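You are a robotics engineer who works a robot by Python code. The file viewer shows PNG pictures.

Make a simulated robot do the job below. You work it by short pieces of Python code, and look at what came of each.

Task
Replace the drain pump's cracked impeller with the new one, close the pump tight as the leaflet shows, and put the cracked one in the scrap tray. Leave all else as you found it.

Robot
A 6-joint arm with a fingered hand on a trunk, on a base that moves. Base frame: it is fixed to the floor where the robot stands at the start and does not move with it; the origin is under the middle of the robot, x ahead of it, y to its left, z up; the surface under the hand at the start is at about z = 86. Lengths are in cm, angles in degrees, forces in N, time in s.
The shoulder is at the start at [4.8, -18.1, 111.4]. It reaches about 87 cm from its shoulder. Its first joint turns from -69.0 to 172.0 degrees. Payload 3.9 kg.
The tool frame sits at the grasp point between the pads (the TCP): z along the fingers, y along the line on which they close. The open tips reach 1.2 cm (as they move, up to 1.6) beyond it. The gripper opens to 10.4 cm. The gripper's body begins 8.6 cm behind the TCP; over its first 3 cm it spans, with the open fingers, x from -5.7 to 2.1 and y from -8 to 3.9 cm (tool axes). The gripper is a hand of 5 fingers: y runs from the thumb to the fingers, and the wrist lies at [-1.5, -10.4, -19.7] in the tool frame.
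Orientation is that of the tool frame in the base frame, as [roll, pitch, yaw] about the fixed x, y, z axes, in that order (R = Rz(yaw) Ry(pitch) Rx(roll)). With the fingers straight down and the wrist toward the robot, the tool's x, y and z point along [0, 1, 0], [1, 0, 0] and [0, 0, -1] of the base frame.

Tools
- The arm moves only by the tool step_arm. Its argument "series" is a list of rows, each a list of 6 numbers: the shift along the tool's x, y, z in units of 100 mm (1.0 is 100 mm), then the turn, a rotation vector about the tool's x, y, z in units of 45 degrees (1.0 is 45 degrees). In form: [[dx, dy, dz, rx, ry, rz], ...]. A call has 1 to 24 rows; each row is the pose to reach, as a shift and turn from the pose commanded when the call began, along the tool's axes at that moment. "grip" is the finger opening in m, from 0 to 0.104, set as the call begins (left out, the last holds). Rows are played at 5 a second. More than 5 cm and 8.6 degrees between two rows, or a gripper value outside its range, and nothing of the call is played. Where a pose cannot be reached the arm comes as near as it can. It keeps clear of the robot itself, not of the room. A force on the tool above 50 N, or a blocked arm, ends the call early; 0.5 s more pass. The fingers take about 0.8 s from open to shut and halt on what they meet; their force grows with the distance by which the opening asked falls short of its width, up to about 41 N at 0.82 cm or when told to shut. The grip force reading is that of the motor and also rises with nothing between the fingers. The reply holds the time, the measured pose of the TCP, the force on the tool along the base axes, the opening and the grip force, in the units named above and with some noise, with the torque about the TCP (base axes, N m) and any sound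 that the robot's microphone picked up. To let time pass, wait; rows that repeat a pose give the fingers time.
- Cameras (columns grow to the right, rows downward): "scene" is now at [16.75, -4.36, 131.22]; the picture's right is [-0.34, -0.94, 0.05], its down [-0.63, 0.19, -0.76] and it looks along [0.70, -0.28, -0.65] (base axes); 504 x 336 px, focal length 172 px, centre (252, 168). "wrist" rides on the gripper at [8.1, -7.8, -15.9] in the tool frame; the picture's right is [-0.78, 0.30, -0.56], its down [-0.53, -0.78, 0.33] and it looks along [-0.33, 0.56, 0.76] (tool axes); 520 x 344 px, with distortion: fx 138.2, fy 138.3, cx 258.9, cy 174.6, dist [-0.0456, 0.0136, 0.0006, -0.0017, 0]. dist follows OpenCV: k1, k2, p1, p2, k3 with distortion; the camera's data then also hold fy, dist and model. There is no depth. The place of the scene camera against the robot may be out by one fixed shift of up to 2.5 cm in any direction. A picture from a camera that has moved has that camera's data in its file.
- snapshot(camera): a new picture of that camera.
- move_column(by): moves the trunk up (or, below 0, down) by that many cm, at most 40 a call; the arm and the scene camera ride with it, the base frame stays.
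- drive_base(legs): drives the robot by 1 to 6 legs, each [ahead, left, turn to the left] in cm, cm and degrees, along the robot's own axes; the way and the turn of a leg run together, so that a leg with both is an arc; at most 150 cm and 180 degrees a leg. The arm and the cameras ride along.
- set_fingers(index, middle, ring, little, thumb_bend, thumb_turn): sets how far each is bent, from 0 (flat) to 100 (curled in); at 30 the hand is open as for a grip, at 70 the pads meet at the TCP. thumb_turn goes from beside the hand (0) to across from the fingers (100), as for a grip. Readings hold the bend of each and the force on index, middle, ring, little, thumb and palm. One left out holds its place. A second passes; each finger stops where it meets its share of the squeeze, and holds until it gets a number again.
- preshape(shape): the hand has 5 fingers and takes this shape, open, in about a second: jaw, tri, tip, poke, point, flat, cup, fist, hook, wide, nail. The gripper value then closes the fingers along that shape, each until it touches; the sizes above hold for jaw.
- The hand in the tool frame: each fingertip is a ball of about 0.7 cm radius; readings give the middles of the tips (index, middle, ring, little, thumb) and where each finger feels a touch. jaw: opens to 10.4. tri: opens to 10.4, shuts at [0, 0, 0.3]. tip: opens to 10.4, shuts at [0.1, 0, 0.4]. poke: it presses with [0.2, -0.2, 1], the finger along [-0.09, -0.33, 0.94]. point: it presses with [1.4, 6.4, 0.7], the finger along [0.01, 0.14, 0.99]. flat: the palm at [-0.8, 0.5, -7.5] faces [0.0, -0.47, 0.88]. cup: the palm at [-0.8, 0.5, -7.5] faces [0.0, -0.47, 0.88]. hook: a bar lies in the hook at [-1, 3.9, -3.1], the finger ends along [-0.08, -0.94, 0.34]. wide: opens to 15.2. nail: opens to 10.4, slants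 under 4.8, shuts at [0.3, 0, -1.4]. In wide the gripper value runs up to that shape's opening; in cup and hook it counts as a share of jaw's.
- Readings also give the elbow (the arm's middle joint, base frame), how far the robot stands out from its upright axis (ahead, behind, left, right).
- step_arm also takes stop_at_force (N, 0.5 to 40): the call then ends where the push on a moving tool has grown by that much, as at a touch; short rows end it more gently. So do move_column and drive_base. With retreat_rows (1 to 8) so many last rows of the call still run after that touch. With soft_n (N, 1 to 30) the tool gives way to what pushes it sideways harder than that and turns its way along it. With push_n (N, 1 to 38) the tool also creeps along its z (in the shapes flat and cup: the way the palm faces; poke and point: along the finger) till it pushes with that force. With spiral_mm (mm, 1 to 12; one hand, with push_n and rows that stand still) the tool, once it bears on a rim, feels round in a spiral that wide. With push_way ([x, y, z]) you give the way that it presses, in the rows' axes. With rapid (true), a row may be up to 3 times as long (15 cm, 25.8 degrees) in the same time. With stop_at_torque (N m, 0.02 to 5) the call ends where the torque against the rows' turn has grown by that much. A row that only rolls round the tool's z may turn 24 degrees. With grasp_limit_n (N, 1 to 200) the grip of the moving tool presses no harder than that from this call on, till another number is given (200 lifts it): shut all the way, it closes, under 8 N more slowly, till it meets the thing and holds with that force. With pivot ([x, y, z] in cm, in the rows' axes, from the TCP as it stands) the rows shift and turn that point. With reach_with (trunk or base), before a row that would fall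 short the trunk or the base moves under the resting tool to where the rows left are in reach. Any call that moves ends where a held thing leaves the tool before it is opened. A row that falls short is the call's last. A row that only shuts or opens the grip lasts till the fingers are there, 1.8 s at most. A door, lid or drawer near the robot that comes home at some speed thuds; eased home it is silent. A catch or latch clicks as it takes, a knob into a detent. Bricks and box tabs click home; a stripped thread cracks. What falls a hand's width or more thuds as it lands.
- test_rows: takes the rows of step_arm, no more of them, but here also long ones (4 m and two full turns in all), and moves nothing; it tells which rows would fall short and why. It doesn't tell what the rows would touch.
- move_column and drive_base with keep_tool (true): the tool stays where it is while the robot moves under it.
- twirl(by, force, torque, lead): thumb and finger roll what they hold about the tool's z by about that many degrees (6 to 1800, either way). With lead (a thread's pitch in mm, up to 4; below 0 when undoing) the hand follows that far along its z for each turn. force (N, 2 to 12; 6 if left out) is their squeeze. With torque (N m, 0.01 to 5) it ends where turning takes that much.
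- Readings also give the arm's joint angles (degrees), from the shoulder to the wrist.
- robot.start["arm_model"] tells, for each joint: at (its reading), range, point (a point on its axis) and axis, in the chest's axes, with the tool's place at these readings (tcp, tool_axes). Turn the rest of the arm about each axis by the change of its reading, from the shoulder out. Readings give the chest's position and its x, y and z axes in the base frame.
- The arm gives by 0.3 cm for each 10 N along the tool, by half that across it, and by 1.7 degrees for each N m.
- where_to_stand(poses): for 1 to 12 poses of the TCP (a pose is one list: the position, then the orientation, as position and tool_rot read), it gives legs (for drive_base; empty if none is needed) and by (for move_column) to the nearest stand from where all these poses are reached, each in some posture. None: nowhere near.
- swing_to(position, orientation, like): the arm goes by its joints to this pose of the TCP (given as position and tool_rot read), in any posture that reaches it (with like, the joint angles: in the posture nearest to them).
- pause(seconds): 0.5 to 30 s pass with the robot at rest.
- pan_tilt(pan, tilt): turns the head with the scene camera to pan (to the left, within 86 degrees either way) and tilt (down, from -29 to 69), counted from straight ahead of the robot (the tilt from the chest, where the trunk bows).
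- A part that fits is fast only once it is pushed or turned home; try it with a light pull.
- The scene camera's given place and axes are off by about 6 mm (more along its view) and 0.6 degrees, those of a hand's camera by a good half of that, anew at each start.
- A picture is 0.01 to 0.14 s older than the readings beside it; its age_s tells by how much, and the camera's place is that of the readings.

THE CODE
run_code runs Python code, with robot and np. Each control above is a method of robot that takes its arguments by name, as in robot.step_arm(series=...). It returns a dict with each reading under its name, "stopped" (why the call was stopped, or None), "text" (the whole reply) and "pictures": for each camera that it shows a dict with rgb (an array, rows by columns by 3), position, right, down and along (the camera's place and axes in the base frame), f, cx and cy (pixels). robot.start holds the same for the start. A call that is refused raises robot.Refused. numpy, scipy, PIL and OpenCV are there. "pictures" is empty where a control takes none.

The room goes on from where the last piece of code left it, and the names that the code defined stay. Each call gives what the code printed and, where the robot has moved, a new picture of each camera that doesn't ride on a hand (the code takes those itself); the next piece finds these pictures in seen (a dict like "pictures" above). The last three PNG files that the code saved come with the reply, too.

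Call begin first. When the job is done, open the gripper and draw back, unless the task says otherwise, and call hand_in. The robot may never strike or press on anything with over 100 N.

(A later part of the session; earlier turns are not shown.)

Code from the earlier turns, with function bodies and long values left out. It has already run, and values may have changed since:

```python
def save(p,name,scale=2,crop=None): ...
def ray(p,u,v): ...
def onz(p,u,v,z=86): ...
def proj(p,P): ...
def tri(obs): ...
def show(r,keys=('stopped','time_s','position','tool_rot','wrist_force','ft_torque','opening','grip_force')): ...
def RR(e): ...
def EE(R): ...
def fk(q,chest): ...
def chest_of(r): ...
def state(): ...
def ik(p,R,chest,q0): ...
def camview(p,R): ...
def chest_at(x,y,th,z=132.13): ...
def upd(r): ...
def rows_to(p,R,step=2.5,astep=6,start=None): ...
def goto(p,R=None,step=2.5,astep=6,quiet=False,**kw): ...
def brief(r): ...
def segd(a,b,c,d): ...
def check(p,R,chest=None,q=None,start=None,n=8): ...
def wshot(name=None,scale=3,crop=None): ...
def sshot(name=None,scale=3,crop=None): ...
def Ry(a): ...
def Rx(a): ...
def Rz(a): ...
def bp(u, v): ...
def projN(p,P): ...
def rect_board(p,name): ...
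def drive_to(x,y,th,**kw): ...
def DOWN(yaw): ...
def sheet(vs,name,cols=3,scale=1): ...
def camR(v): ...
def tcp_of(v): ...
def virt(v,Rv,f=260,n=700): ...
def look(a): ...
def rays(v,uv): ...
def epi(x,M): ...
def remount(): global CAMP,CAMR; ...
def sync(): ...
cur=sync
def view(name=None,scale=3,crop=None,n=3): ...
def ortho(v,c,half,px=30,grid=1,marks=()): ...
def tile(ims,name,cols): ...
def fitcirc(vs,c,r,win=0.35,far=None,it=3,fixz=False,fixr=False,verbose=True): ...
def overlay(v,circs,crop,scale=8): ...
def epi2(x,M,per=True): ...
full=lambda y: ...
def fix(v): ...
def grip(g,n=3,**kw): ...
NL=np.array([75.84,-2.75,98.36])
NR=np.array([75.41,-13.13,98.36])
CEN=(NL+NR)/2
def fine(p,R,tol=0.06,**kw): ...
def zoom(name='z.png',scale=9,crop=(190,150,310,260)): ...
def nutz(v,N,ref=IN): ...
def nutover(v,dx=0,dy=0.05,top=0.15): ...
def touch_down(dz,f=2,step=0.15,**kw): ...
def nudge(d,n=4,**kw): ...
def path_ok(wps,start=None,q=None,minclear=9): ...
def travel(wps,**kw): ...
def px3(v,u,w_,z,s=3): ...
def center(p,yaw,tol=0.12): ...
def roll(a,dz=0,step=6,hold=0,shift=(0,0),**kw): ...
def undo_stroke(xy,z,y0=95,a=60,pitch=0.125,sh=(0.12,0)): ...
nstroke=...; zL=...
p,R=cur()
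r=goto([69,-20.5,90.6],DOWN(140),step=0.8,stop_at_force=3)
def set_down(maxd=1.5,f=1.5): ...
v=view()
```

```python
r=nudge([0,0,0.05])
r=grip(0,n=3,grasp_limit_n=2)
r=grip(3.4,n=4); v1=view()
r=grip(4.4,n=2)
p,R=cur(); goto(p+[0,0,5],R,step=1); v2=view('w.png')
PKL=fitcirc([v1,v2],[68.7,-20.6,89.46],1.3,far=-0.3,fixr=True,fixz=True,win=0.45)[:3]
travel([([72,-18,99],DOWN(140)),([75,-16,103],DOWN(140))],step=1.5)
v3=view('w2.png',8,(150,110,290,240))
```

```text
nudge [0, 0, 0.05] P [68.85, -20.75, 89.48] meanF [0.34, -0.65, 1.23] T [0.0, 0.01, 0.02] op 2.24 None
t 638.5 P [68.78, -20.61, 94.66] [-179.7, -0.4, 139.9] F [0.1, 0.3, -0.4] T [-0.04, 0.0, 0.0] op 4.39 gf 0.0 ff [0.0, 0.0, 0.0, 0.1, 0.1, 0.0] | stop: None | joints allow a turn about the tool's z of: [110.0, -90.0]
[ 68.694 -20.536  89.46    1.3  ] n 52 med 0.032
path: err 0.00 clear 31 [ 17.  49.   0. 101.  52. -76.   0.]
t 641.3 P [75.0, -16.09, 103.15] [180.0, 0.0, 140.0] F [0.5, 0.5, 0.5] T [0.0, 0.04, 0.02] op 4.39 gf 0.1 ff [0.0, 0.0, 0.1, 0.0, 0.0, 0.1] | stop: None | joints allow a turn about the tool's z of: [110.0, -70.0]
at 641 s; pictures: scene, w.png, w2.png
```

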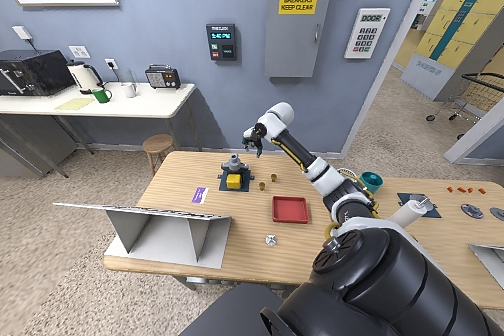

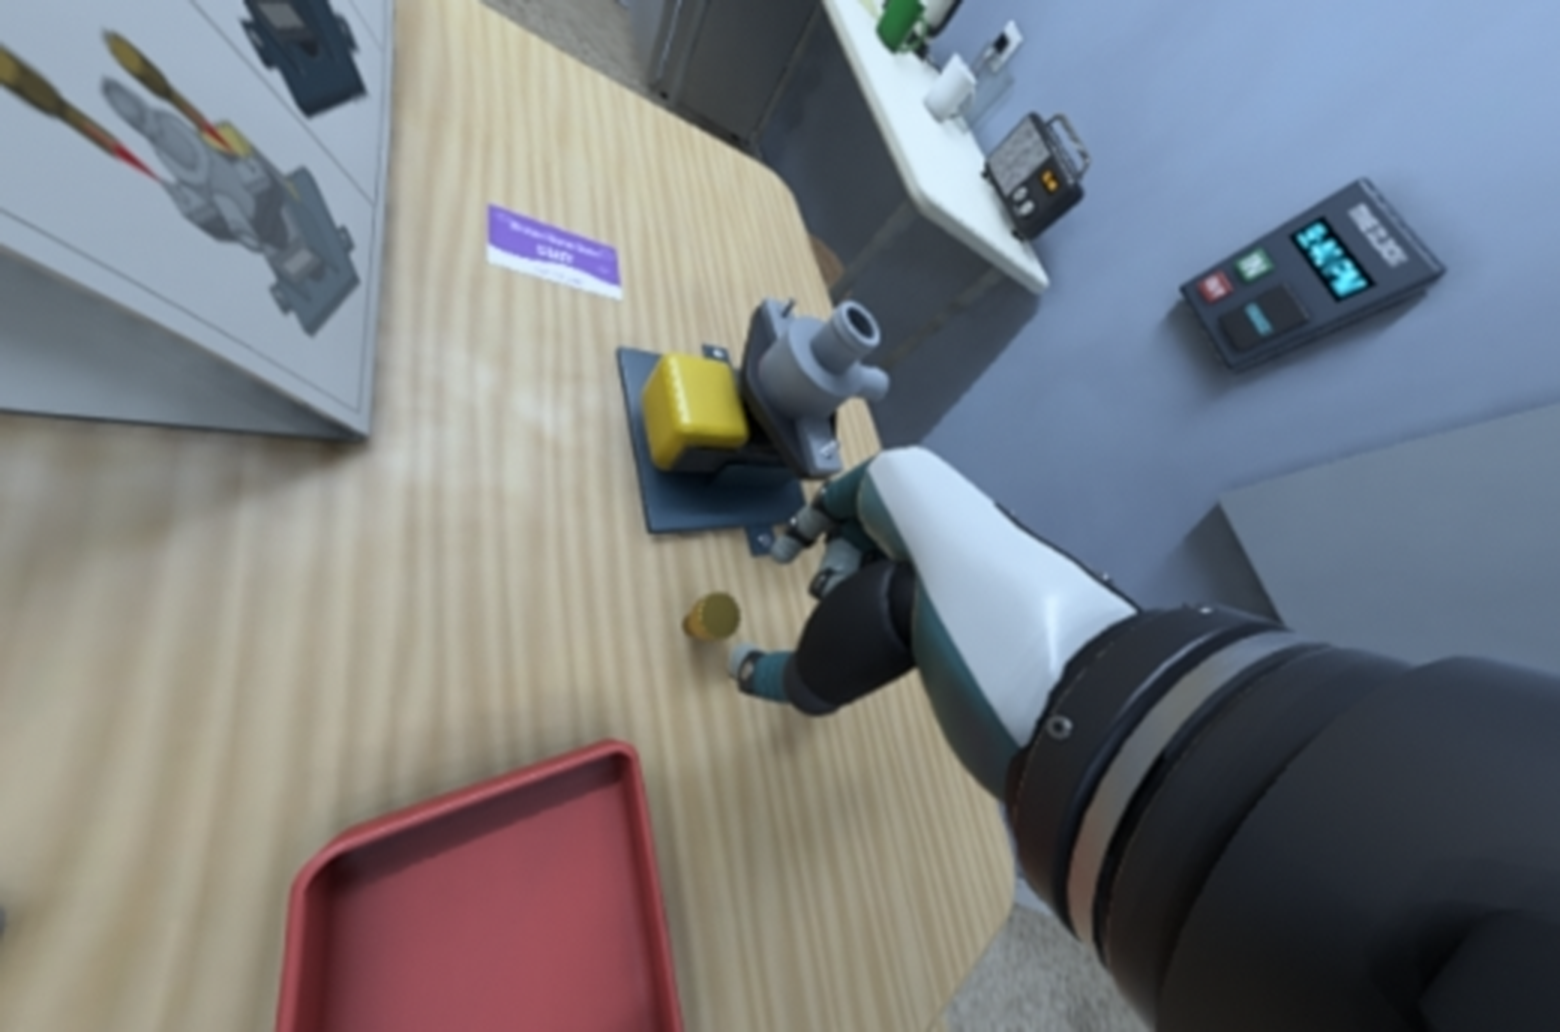

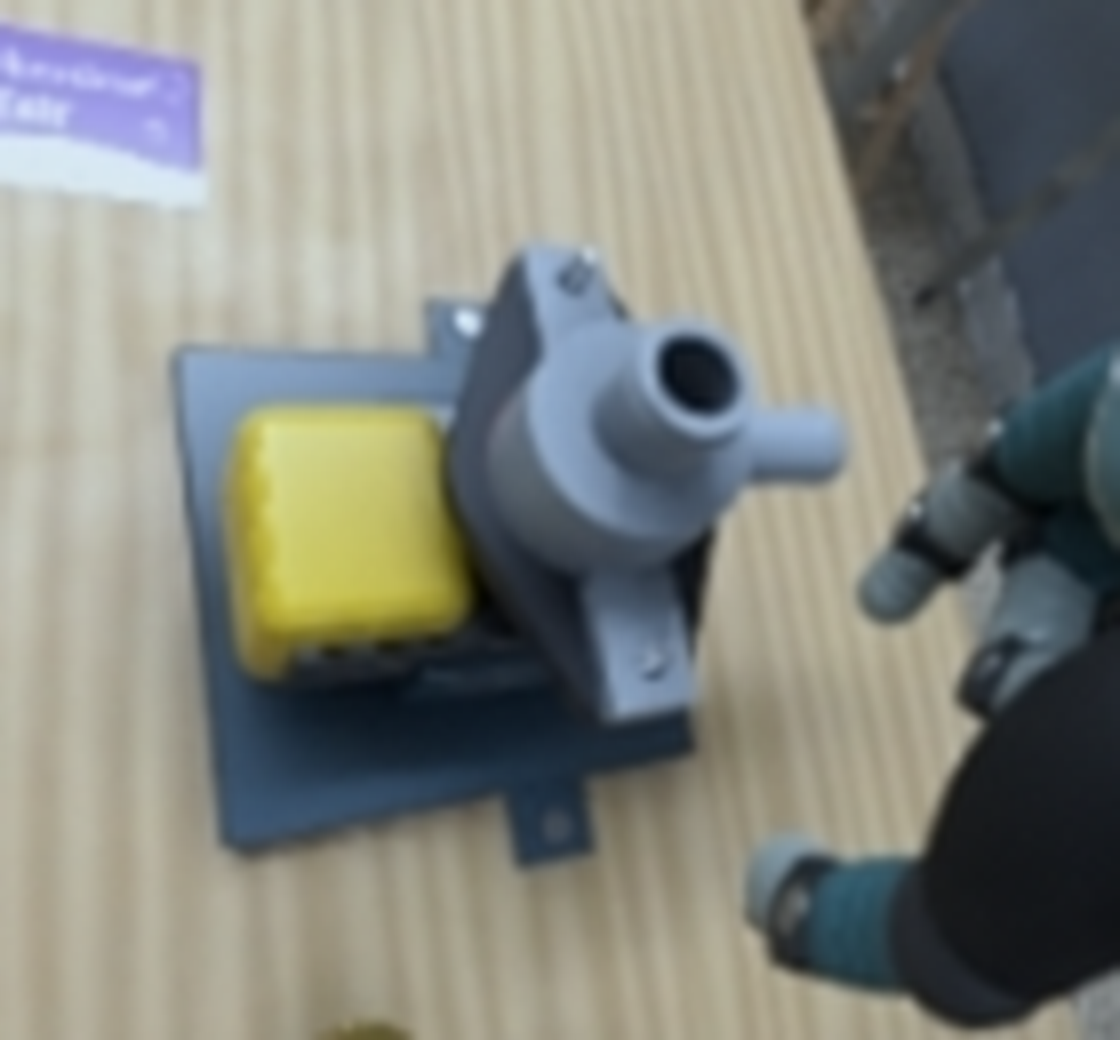

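```python
INL=np.array([75.65,-7.95,99.75])
travel([([*INL[:2],103],DOWN(140)),([*INL[:2],101.3],DOWN(140))],step=1.5)
fine([*INL[:2],98.75],DOWN(140),step=0.5,stop_at_force=4)
vg0=view()
r=grip(0,n=6,grasp_limit_n=5); brief(r)
r=grip(0,n=5,grasp_limit_n=15); brief(r)
vg=zoom(crop=(180,130,320,270),scale=8); print(vg['tp'],EE(vg['tR']))
```

```text
path: err 0.00 clear 23 [ 29.  30.   0.  91.  34. -83.  -7.]
t 644.5 P [75.81, -7.96, 101.37] [180.0, 0.0, 140.0] F [-0.2, 0.8, 0.3] T [0.0, -0.02, 0.0] op 4.39 gf 0.1 ff [0.0, 0.0, 0.1, 0.1, 0.1, 0.0] | stop: None | joints allow a turn about the tool's z of: [150.0, -80.0]
at [75.67 -7.97 98.78] [179.75  -0.35 140.08]
t 649.7 P [75.62, -7.96, 98.82] [179.6, -0.3, 140.0] F [1.0, 2.0, 0.3] T [0.07, -0.04, -0.01] op 2.32 gf 5.3 ff [5.9, 0.0, 0.0, 0.1, 3.5, 0.1] | stop: None | mean force: [0.47, 1.02, 0.34] / touch: [[0.08, 1.33, 0.4], -, -, -, [0.25, -1.21, 0.38]] / joints allow a turn about the tool's z of: [140.0, -70.0]
t 651.2 P [75.64, -8.0, 98.81] [179.6, -0.3, 140.0] F [2.3, 1.0, -0.2] T [0.04, -0.04, -0.01] op 2.18 gf 11.3 ff [12.8, 0.0, 0.1, 0.1, 11.0, 0.0] | stop: None | mean force: [1.44, 1.43, 0.38] / touch: [[0.1, 1.33, 0.44], -, -, -, [0.18, -1.3, 0.2]] / joints allow a turn about the tool's z of: [140.0, -70.0]
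[75.65 -7.97 98.79] [179.66  -0.33 140.09]
at 651 s; pictures: scene, z.png
```

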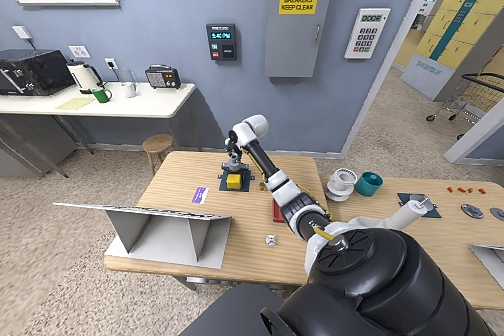

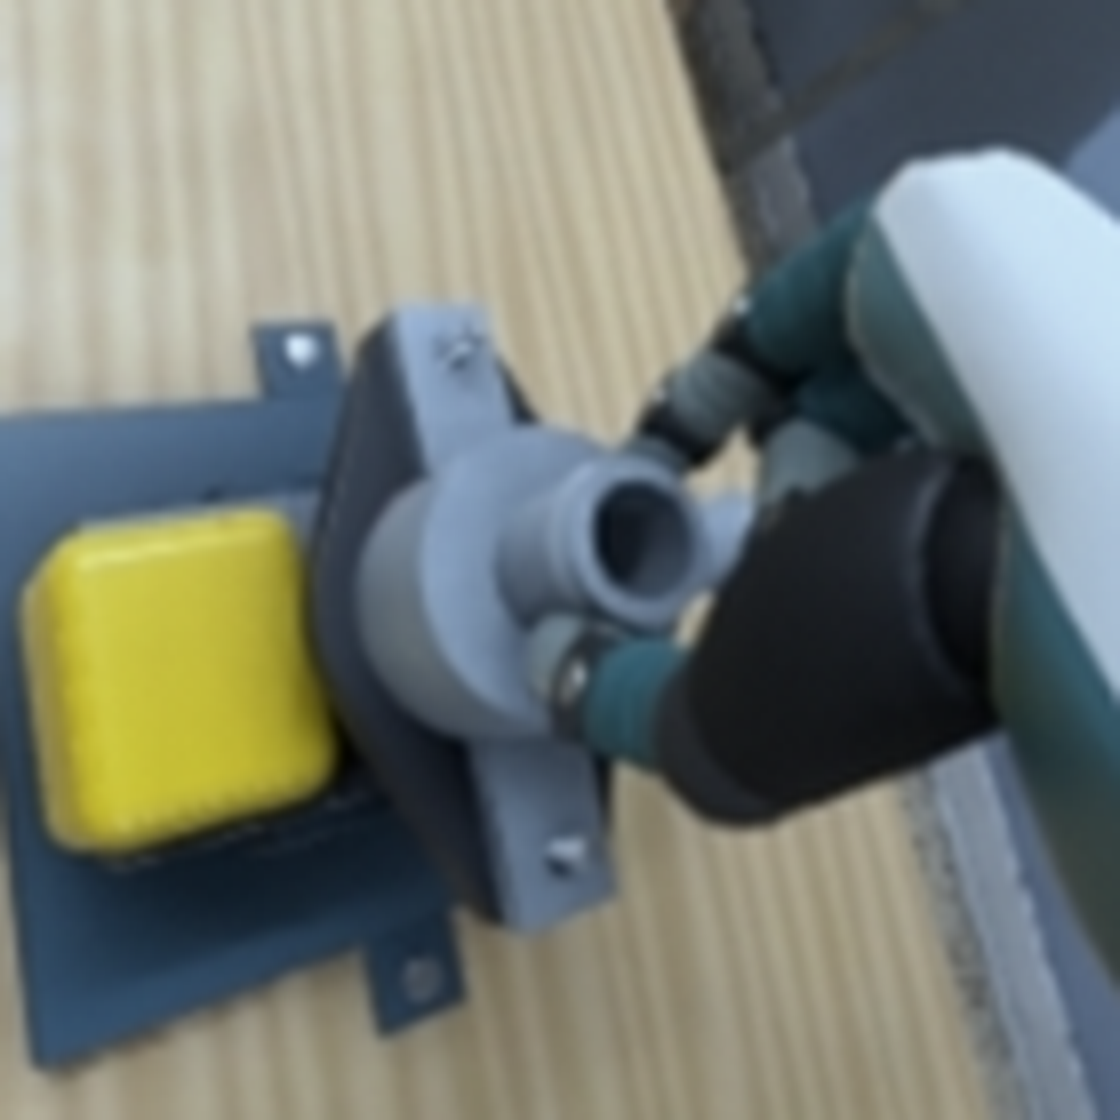

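```python
r=nudge([0.05,0.05,0])
for dz in (0.2,0.3,0.5,0.8,0.8):
    r=nudge([0,0,dz],n=5,stop_at_force=8)
    if r['stopped']: break
v=zoom(crop=(180,130,320,270),scale=8)
```

```text
nudge [0.05, 0.05, 0] P [75.71, -7.94, 98.82] meanF [0.71, -0.27, 0.5] T [-0.02, -0.01, 0.04] op 2.16 None
nudge [0, 0, 0.2] P [75.65, -7.94, 98.94] meanF [-0.31, -0.3, -0.34] T [0.02, -0.01, 0.01] op 2.16 None
nudge [0, 0, 0.3] P [75.8, -7.93, 99.4] meanF [0.19, 0.06, -0.2] T [0.02, -0.01, -0.02] op 2.15 None
nudge [0, 0, 0.5] P [75.69, -8.04, 99.85] meanF [-0.14, -0.33, -0.36] T [0.0, 0.0, -0.02] op 2.15 None
nudge [0, 0, 0.8] P [75.99, -7.91, 100.63] meanF [-0.42, 0.04, -0.51] T [-0.01, -0.01, 0.01] op 2.15 None
nudge [0, 0, 0.8] P [75.83, -7.98, 101.32] meanF [0.05, -0.13, -0.57] T [0.01, 0.01, 0.03] op 2.02 None
at 658 s; pictures: scene, z.png
```

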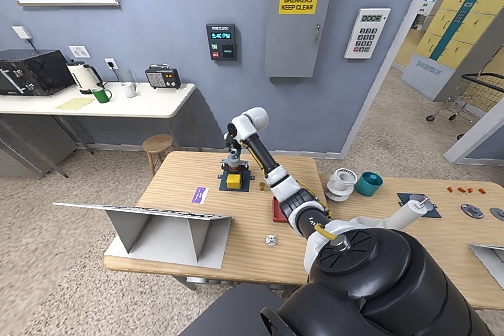

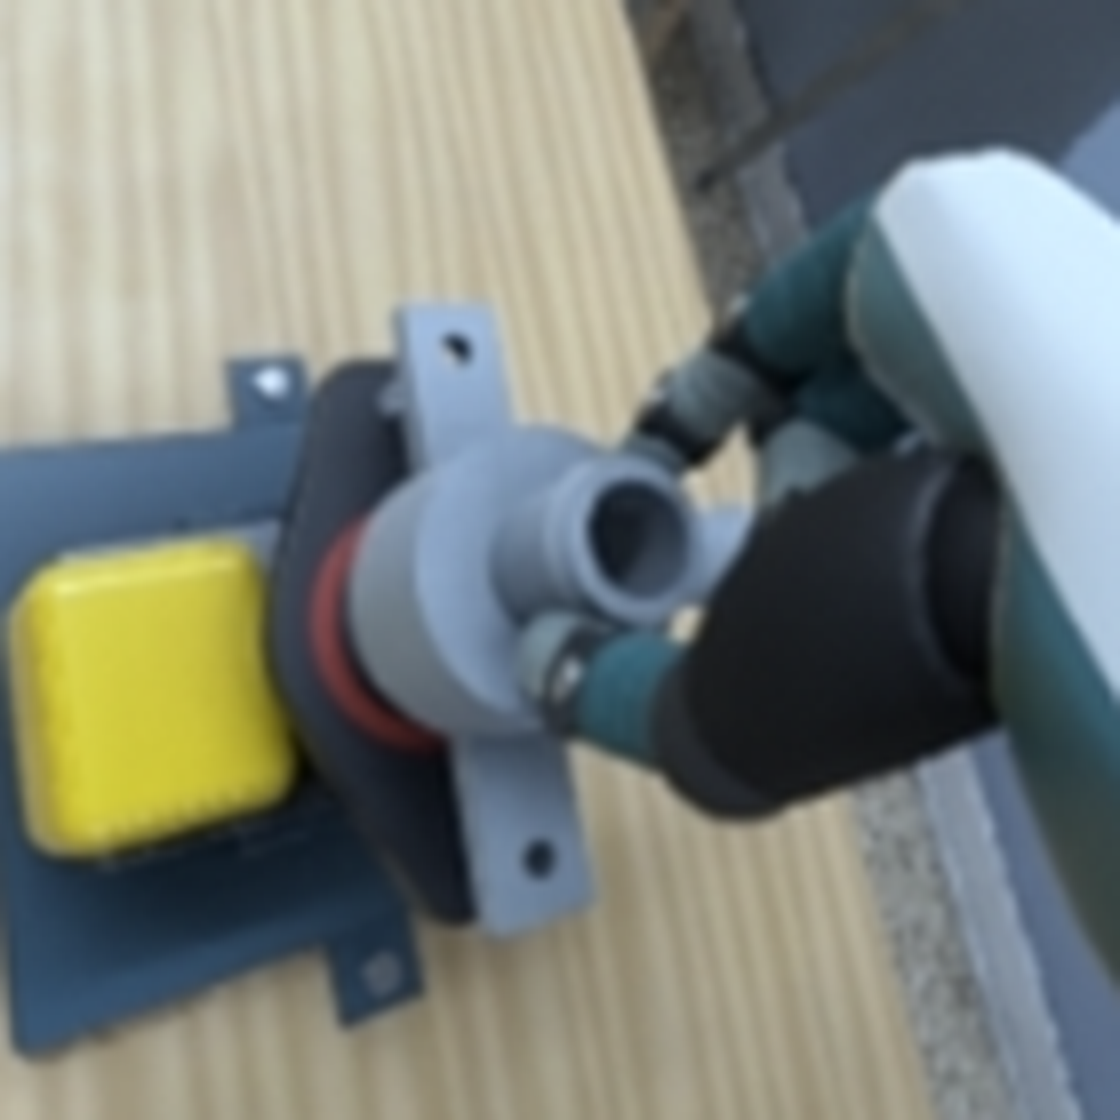

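```python
p,R=cur(); r=goto(p+[0,0,3.5],R,step=0.7,stop_at_force=5)
vlift=zoom('z.png',crop=(170,130,310,270),scale=8)
PKC=np.array([84,-23.5])
travel([([83,-22,104],DOWN(140)),([*PKC,97],DOWN(140))],step=1.5)
r=goto([*PKC,92.2],DOWN(140),step=0.8,stop_at_force=3)
v=view('w.png')
```

```text
t 660.2 P [75.81, -7.96, 104.89] [179.7, -0.3, 140.0] F [-1.0, -0.5, -0.7] T [0.01, 0.0, 0.01] op 2.19 gf 6.4 ff [6.2, 0.0, 0.0, 0.0, 5.9, 0.1] | stop: None | touch: [[0.12, 1.29, 0.45], -, -, -, [0.14, -1.36, 0.27]] / joints allow a turn about the tool's z of: [120.0, -80.0]
path: err 0.00 clear 25 [ 29.  48.   0.  67.  58. -69. -27.]
t 664.5 P [83.98, -23.55, 96.8] [-179.9, -0.2, 140.1] F [0.4, 0.2, -1.3] T [0.02, 0.05, -0.02] op 2.28 gf 6.8 ff [6.3, 0.0, 0.1, 0.0, 6.3, 0.1] | stop: None | touch: [[0.04, 1.32, 0.42], -, -, -, [0.05, -1.39, 0.27]] / joints allow a turn about the tool's z of: [130.0, -30.0]
t 666.7 P [84.23, -23.79, 92.22] [179.8, 0.1, 140.2] F [0.2, -0.7, -1.2] T [-0.01, -0.01, 0.0] op 2.25 gf 6.4 ff [6.3, 0.0, 0.0, 0.1, 6.3, 0.1] | stop: None | touch: [[0.13, 1.39, 0.39], -, -, -, [0.18, -1.4, 0.35]] / joints allow a turn about the tool's z of: [120.0, -20.0]
at 667 s; pictures: scene, z.png, w.png
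```

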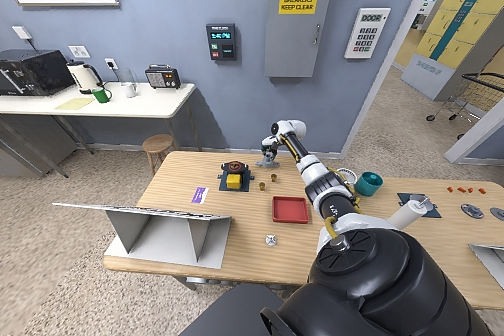

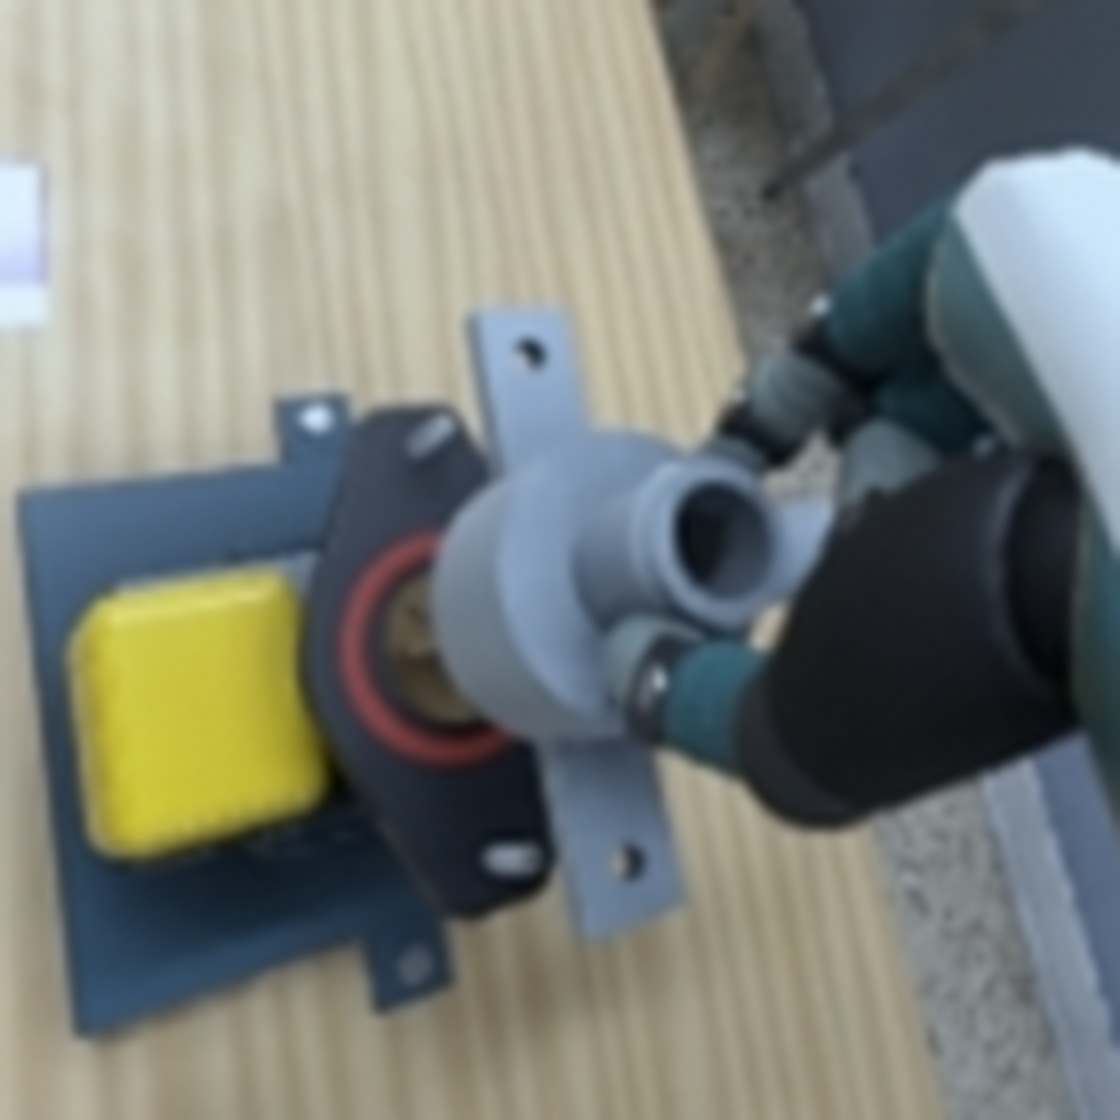

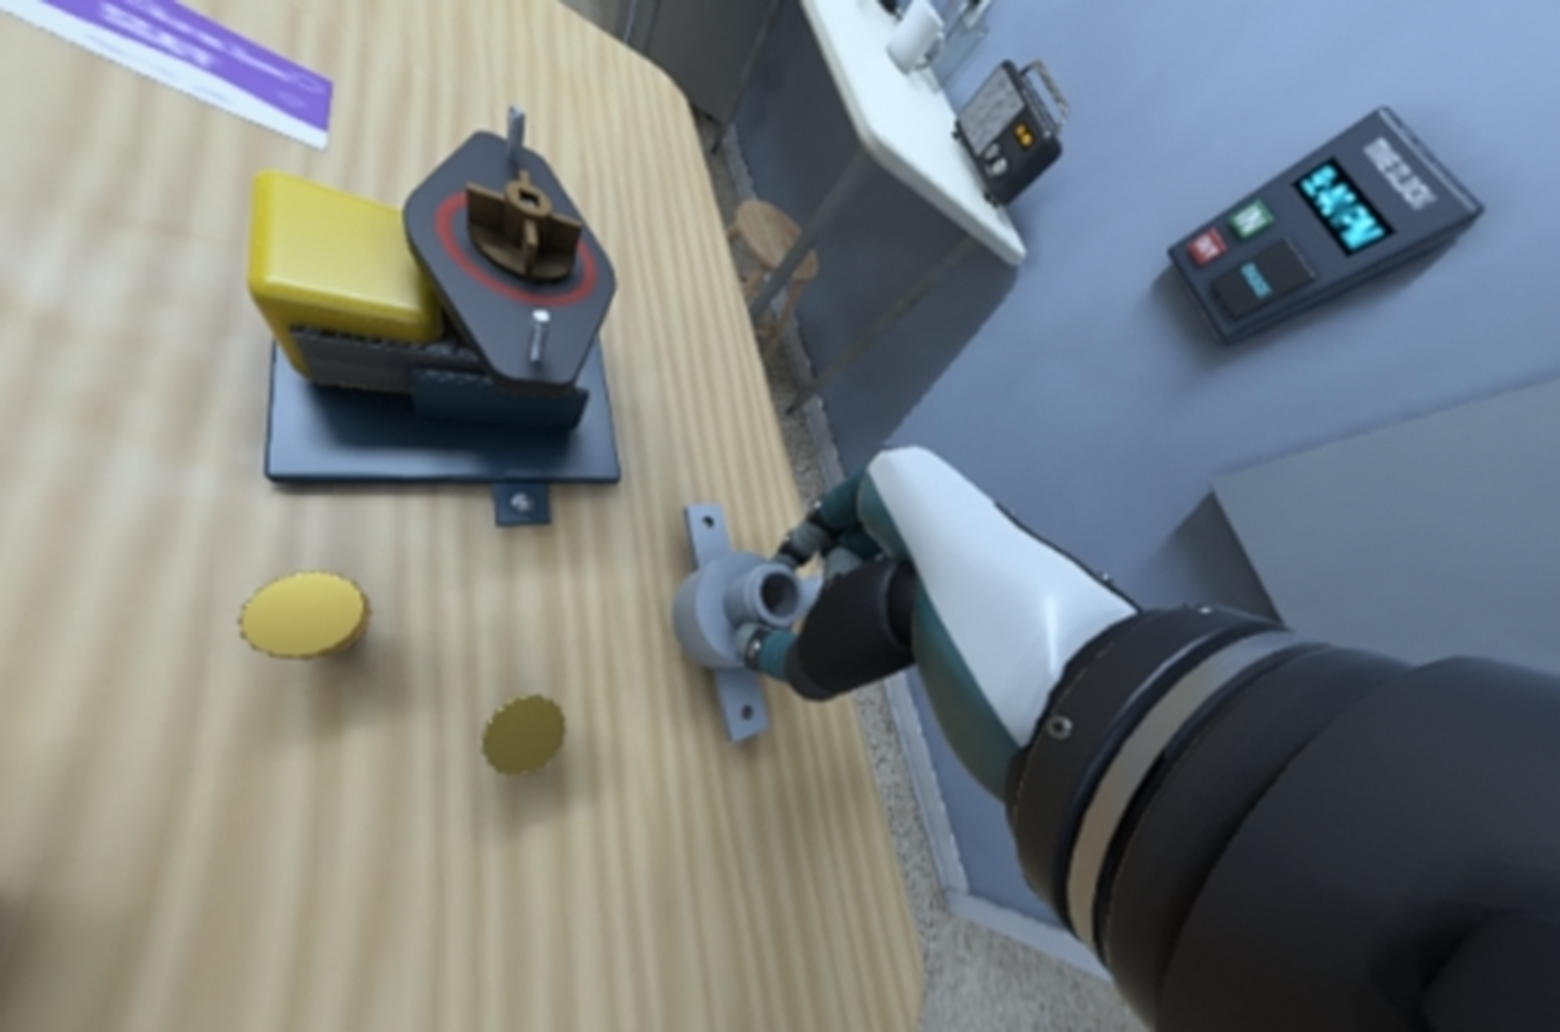

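```python
set_down(2.0)
vc0=view()
r=nudge([0,0,0.04])
r=grip(0,n=3,grasp_limit_n=2)
r=grip(3.4,n=4); v1=view()
r=grip(4.6,n=2)
p,R=cur(); goto(p+[0,0,6],R,step=1); v2=view('w.png')
```

```text
t 671.1 P [84.23, -23.77, 90.72] [179.9, 0.1, 140.0] F [0.2, 0.4, 0.1] T [0.04, 0.02, -0.01] op 2.26 gf 7.8 ff [7.4, 0.0, 0.0, 0.0, 7.0, 0.0] | stop: stopped in row 19: the force on the tool changed by as much as was asked; the commanded pose now lies on the row's line, as far along as the tool got | touch: [[0.1, 1.27, 0.41], -, -, -, [0.23, -1.41, 0.3]] / joints allow a turn about the tool's z of: [120.0, -20.0] / stopped in row 19: the force on the tool changed by as much as was asked; the commanded pose now lies on the row's line, as far along as the tool got
[ 84.27 -23.59  90.69] [-0.05, 0.42, 1.03]
nudge [0, 0, 0.04] P [84.18, -23.81, 90.75] meanF [-0.35, 0.38, 1.02] T [0.03, 0.03, 0.01] op 2.03 None
t 677.6 P [84.06, -23.51, 96.75] [179.9, 0.1, 140.1] F [-0.5, 0.4, -0.4] T [0.04, -0.02, -0.02] op 4.67 gf 0.0 ff [0.1, 0.0, 0.0, 0.0, 0.1, 0.1] | stop: None | joints allow a turn about the tool's z of: [130.0, -30.0]
at 678 s; pictures: scene, w.png
```

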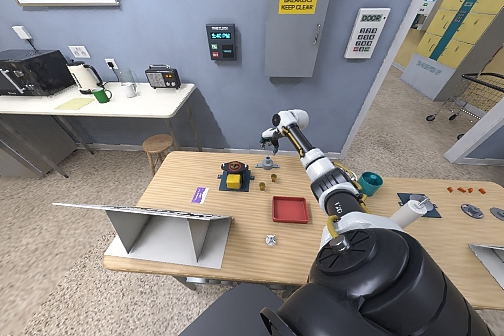

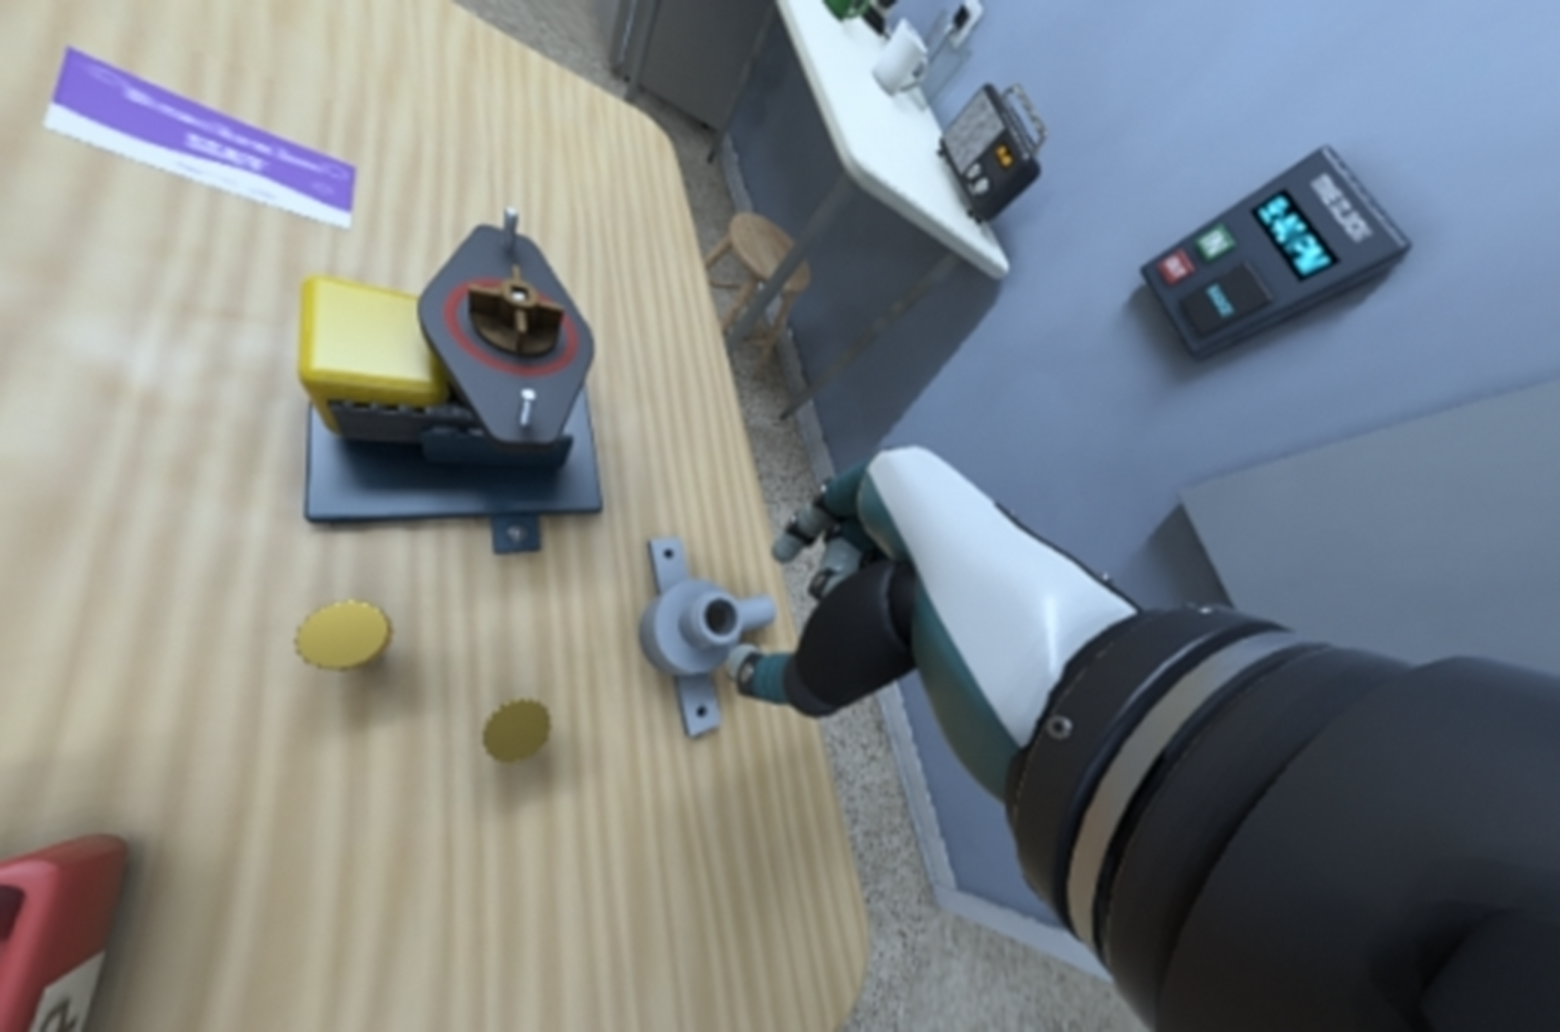

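```python
VO=[]
for p,yaw in (([86,-13,97],110),([86,-13,94.5],110),([85,-7,97],140),([80,-4,101],150),([78,-14,101],120)):
    travel([(p,DOWN(yaw))],step=1.2); robot.pause(seconds=0.5); VO.append(view(n=5))
tile([ortho(v,[*CEN[:2],96.2],3,85) for v in VO],'t.png',3)
u=proj(VO[1],[*CEN[:2],95]).astype(int); save(VO[1],'z.png',9,(u[0]-60,u[1]-60,u[0]+60,u[1]+60))
```

```text
path: err 0.00 clear 21 [ 40.  27.   0.  62.  16. -67.   9.]
t 679.9 P [86.16, -13.03, 96.89] [-179.8, 0.0, 110.1] F [0.2, -0.4, 0.8] T [0.01, 0.04, -0.02] op 4.67 gf 0.0 ff [0.0, 0.0, 0.0, 0.0, 0.0, 0.0] | stop: None | joints allow a turn about the tool's z of: [70.0, -50.0]
path: err 0.00 clear 20 [ 39.  27.   0.  59.  15. -63.   9.]
t 681.1 P [85.76, -13.01, 94.64] [179.7, 0.2, 109.7] F [-0.5, 0.6, 0.2] T [0.01, 0.03, 0.0] op 4.67 gf 0.1 ff [0.0, 0.0, 0.0, 0.1, 0.0, 0.1] | stop: None | joints allow a turn about the tool's z of: [70.0, -40.0]
path: err 0.00 clear 19 [ 48.  26.   0.  52.  33. -68. -26.]
t 683.2 P [85.09, -6.81, 97.01] [-179.7, 0.2, 140.3] F [0.3, -0.4, -0.7] T [0.0, 0.02, 0.03] op 4.67 gf 0.0 ff [0.1, 0.0, 0.0, 0.0, 0.0, 0.0] | stop: None | joints allow a turn about the tool's z of: [90.0, -20.0]
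path: err 0.00 clear 19 [ 43.  25.   0.  70.  36. -81. -25.]
t 685.5 P [79.91, -4.07, 100.96] [179.9, -0.1, 149.9] F [0.1, 0.1, -0.6] T [0.01, 0.0, -0.01] op 4.67 gf 0.2 ff [0.0, 0.0, 0.0, 0.0, 0.0, 0.0] | stop: None | joints allow a turn about the tool's z of: [120.0, -40.0]
path: err 0.00 clear 21 [ 23.  36.   0.  93.  28. -80.  13.]
t 688.4 P [78.04, -13.84, 101.19] [-179.9, -0.3, 120.2] F [0.1, 0.9, -0.1] T [-0.02, -0.02, -0.02] op 4.67 gf 0.0 ff [0.0, 0.0, 0.1, 0.1, 0.0, 0.0] | stop: None | joints allow a turn about the tool's z of: [130.0, -90.0]
at 689 s; pictures: scene, t.png, z.png
```

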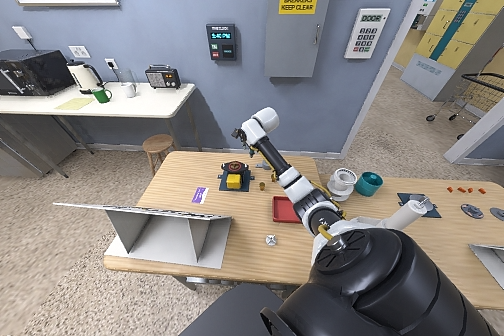

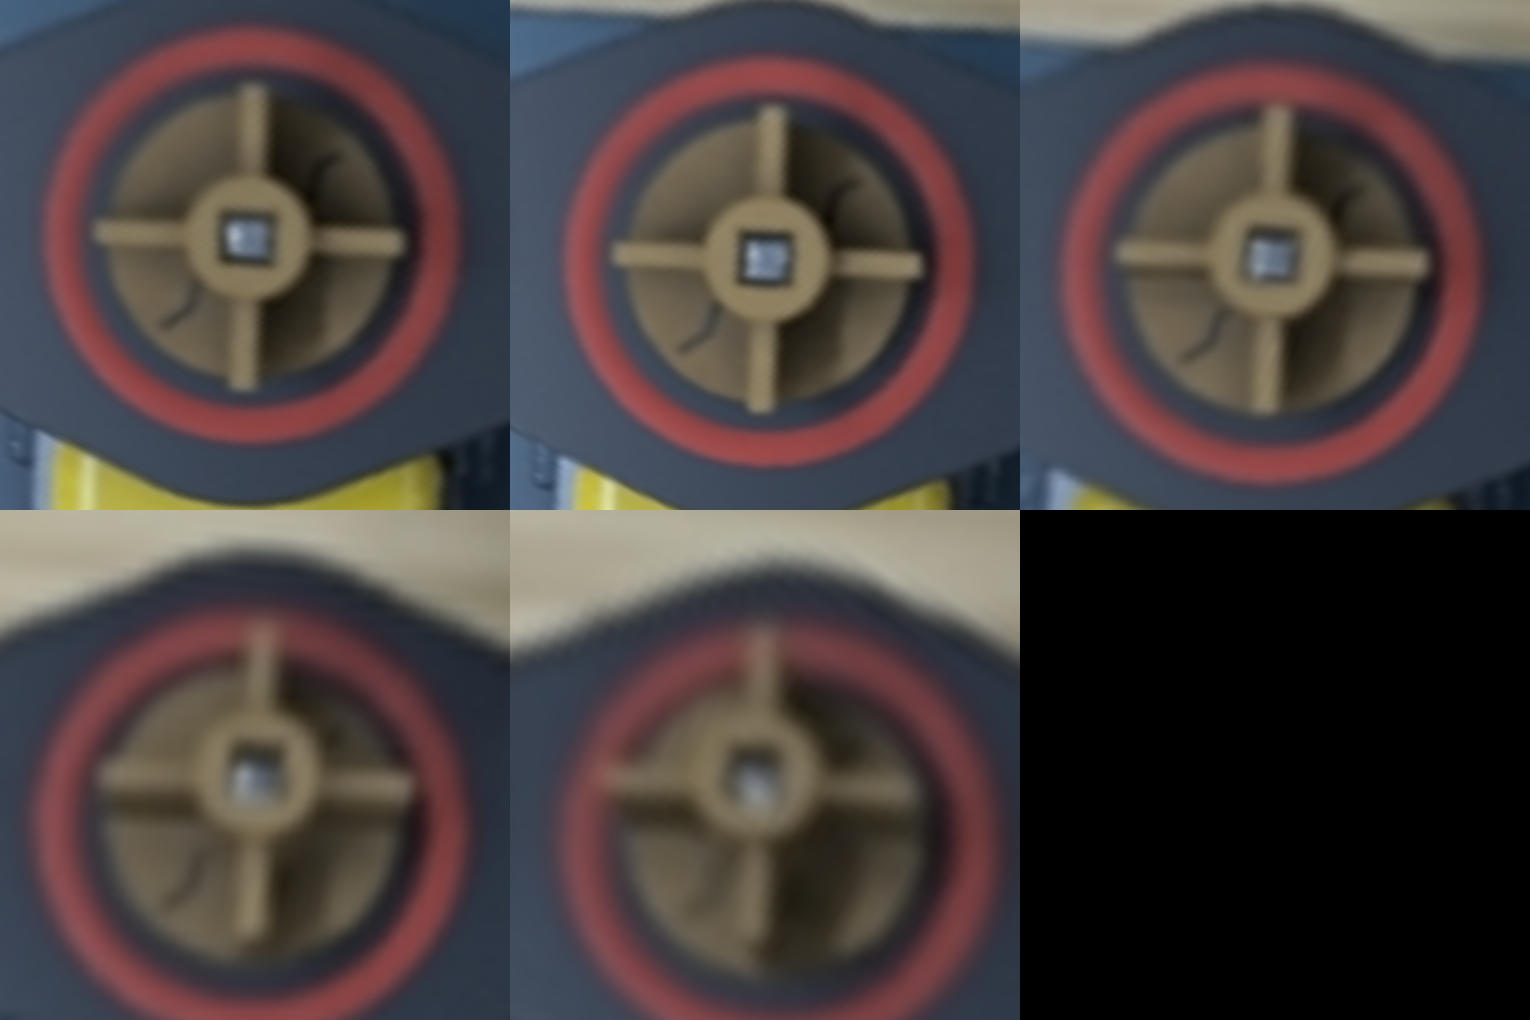

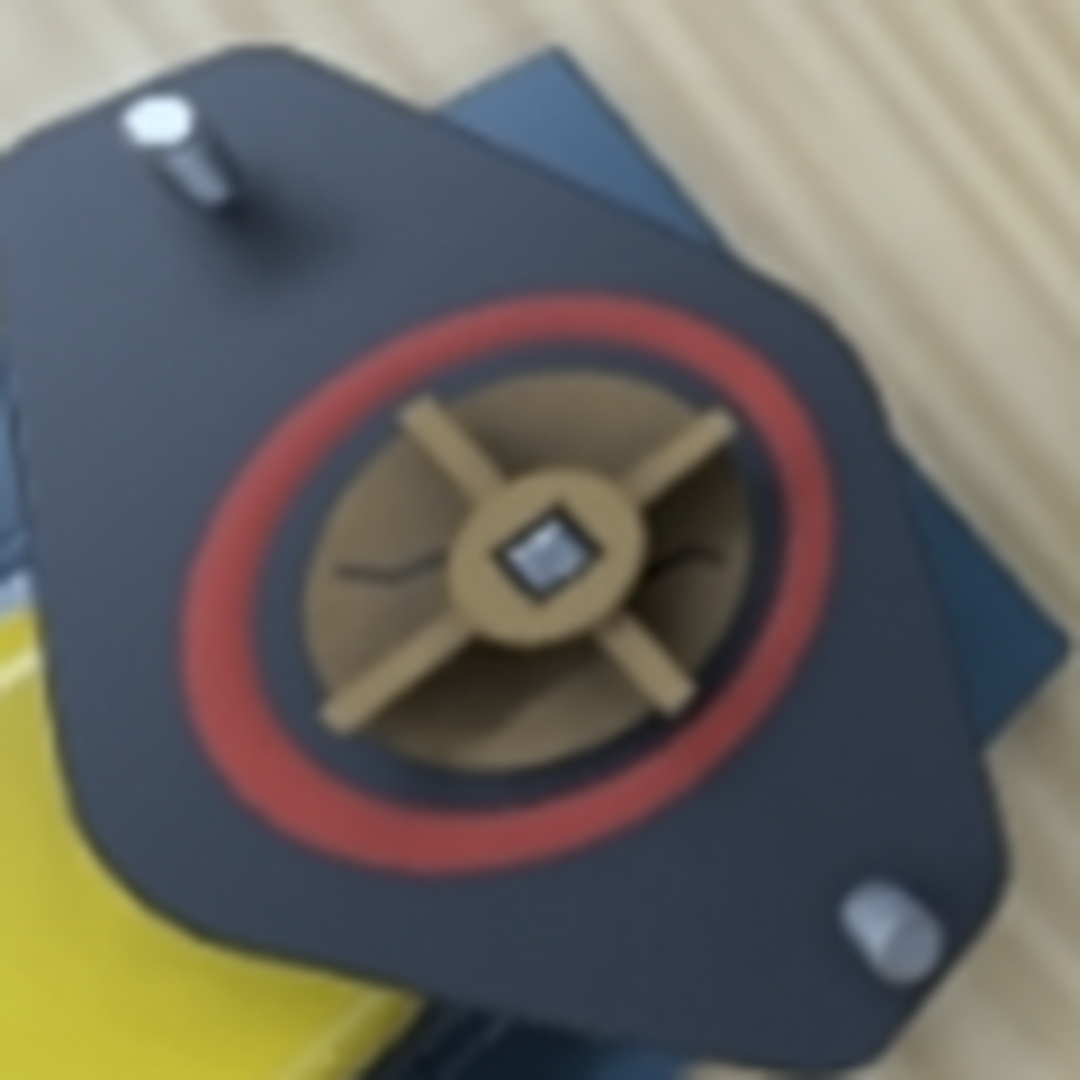

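```python
vs=VO+[v1,v2,vc0]
RING=fitcirc(vs,[*CEN[:2],94.0],2.75,win=0.22)
RINGI=fitcirc(VO,[*CEN[:2],94.0],2.27,win=0.18)
HUB=fitcirc(VO+[v2],[*CEN[:2],96.0],0.75,win=0.2)
DISC=fitcirc(VO,[*CEN[:2],94.4],1.85,win=0.2)
def ovl(v,circs,c,h=45,s=6):
    u=proj(v,c).astype(int); return overlay(v,circs,(u[0]-h,u[1]-h,u[0]+h,u[1]+h),s)
cs=[RING,HUB,DISC,[*NL[:2],96.0,.3],[*NR[:2],96.0,.3],[*NL[:2],94,.3],[*NR[:2],94,.3]]
tile([ovl(v,cs,[*CEN[:2],95],h=55,s=7) for v in (VO[1],VO[3],v2,vc0)],'t.png',2)
```

```text
[75.649 -7.917 93.799  2.805] n 380 med 0.046
[75.581 -7.94  93.948  2.301] n 236 med 0.039
[75.603 -7.947 96.062  0.726] n 285 med 0.041
[75.611 -7.938 94.502  1.895] n 234 med 0.062
at 689 s; pictures: t.png
```

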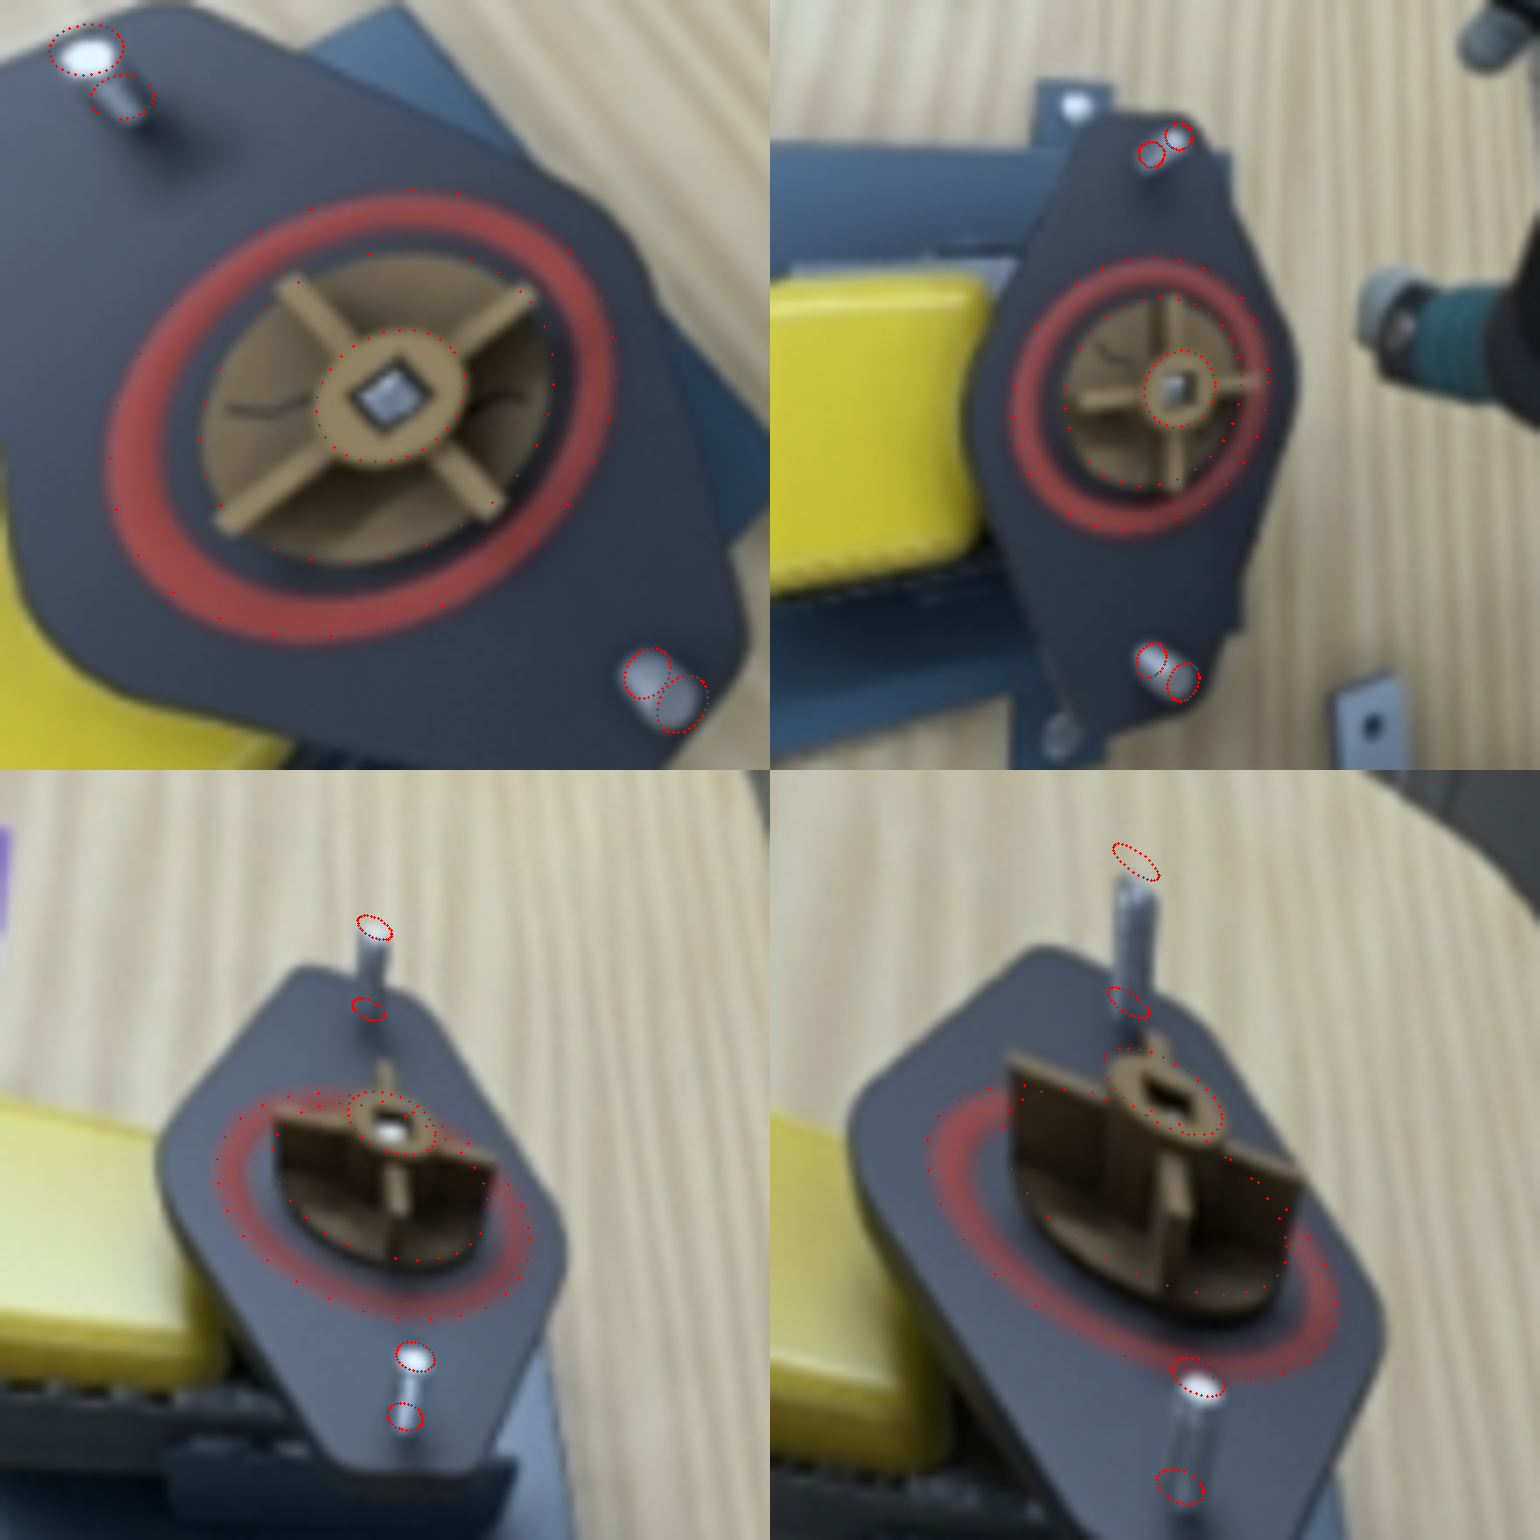

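```python
SH=np.array([75.61,-7.94]); PA=-2.3; YG=135+PA
grip(3.0,n=2)
travel([([*SH,100],DOWN(YG)),([*SH,98],DOWN(YG))],step=1.5)
fine([*SH,95.8],DOWN(YG),step=0.4,stop_at_force=3)
vo0=view()
r=grip(0,n=7,grasp_limit_n=4); brief(r); print(r['fingertips'])
vo1=view()
tile([overlay(v,[],(215,165,295,235),9) for v in (vo0,vo1)],'t.png',2); print(vo1['tp'],EE(vo1['tR']))
```

```text
path: err 0.00 clear 22 [ 26.  27.   0.  90.  27. -79.  -1.]
t 693.2 P [75.6, -7.85, 98.06] [-179.8, 0.3, 132.9] F [0.4, -1.1, -0.5] T [0.01, 0.0, 0.02] op 3.18 gf 0.0 ff [0.0, 0.0, 0.0, 0.0, 0.1, 0.1] | stop: None | joints allow a turn about the tool's z of: [130.0, -80.0]
at [75.5 -8.1 95.9] [-179.97    0.31  132.49]
t 698.7 P [75.53, -8.2, 95.85] [-179.8, 0.4, 132.4] F [1.0, 0.8, 0.6] T [0.0, -0.02, 0.0] op 1.0 gf 3.1 ff [3.7, 0.1, 0.1, 0.1, 2.1, 0.1] | stop: None | mean force: [0.61, 0.44, 0.19] / touch: [[0.08, 0.97, 0.51], -, -, -, [0.15, -0.5, 0.29]] / joints allow a turn about the tool's z of: [130.0, -80.0]
[[-0.07, 1.52, 0.47], [-0.75, -0.37, -5.23], [-2.53, -0.57, -5.95], [-3.62, -0.73, -6.55], [-0.12, -1.08, 0.28]]
[75.51 -8.05 95.91] [-179.96    0.3   132.49]
at 699 s; pictures: scene, t.png
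```

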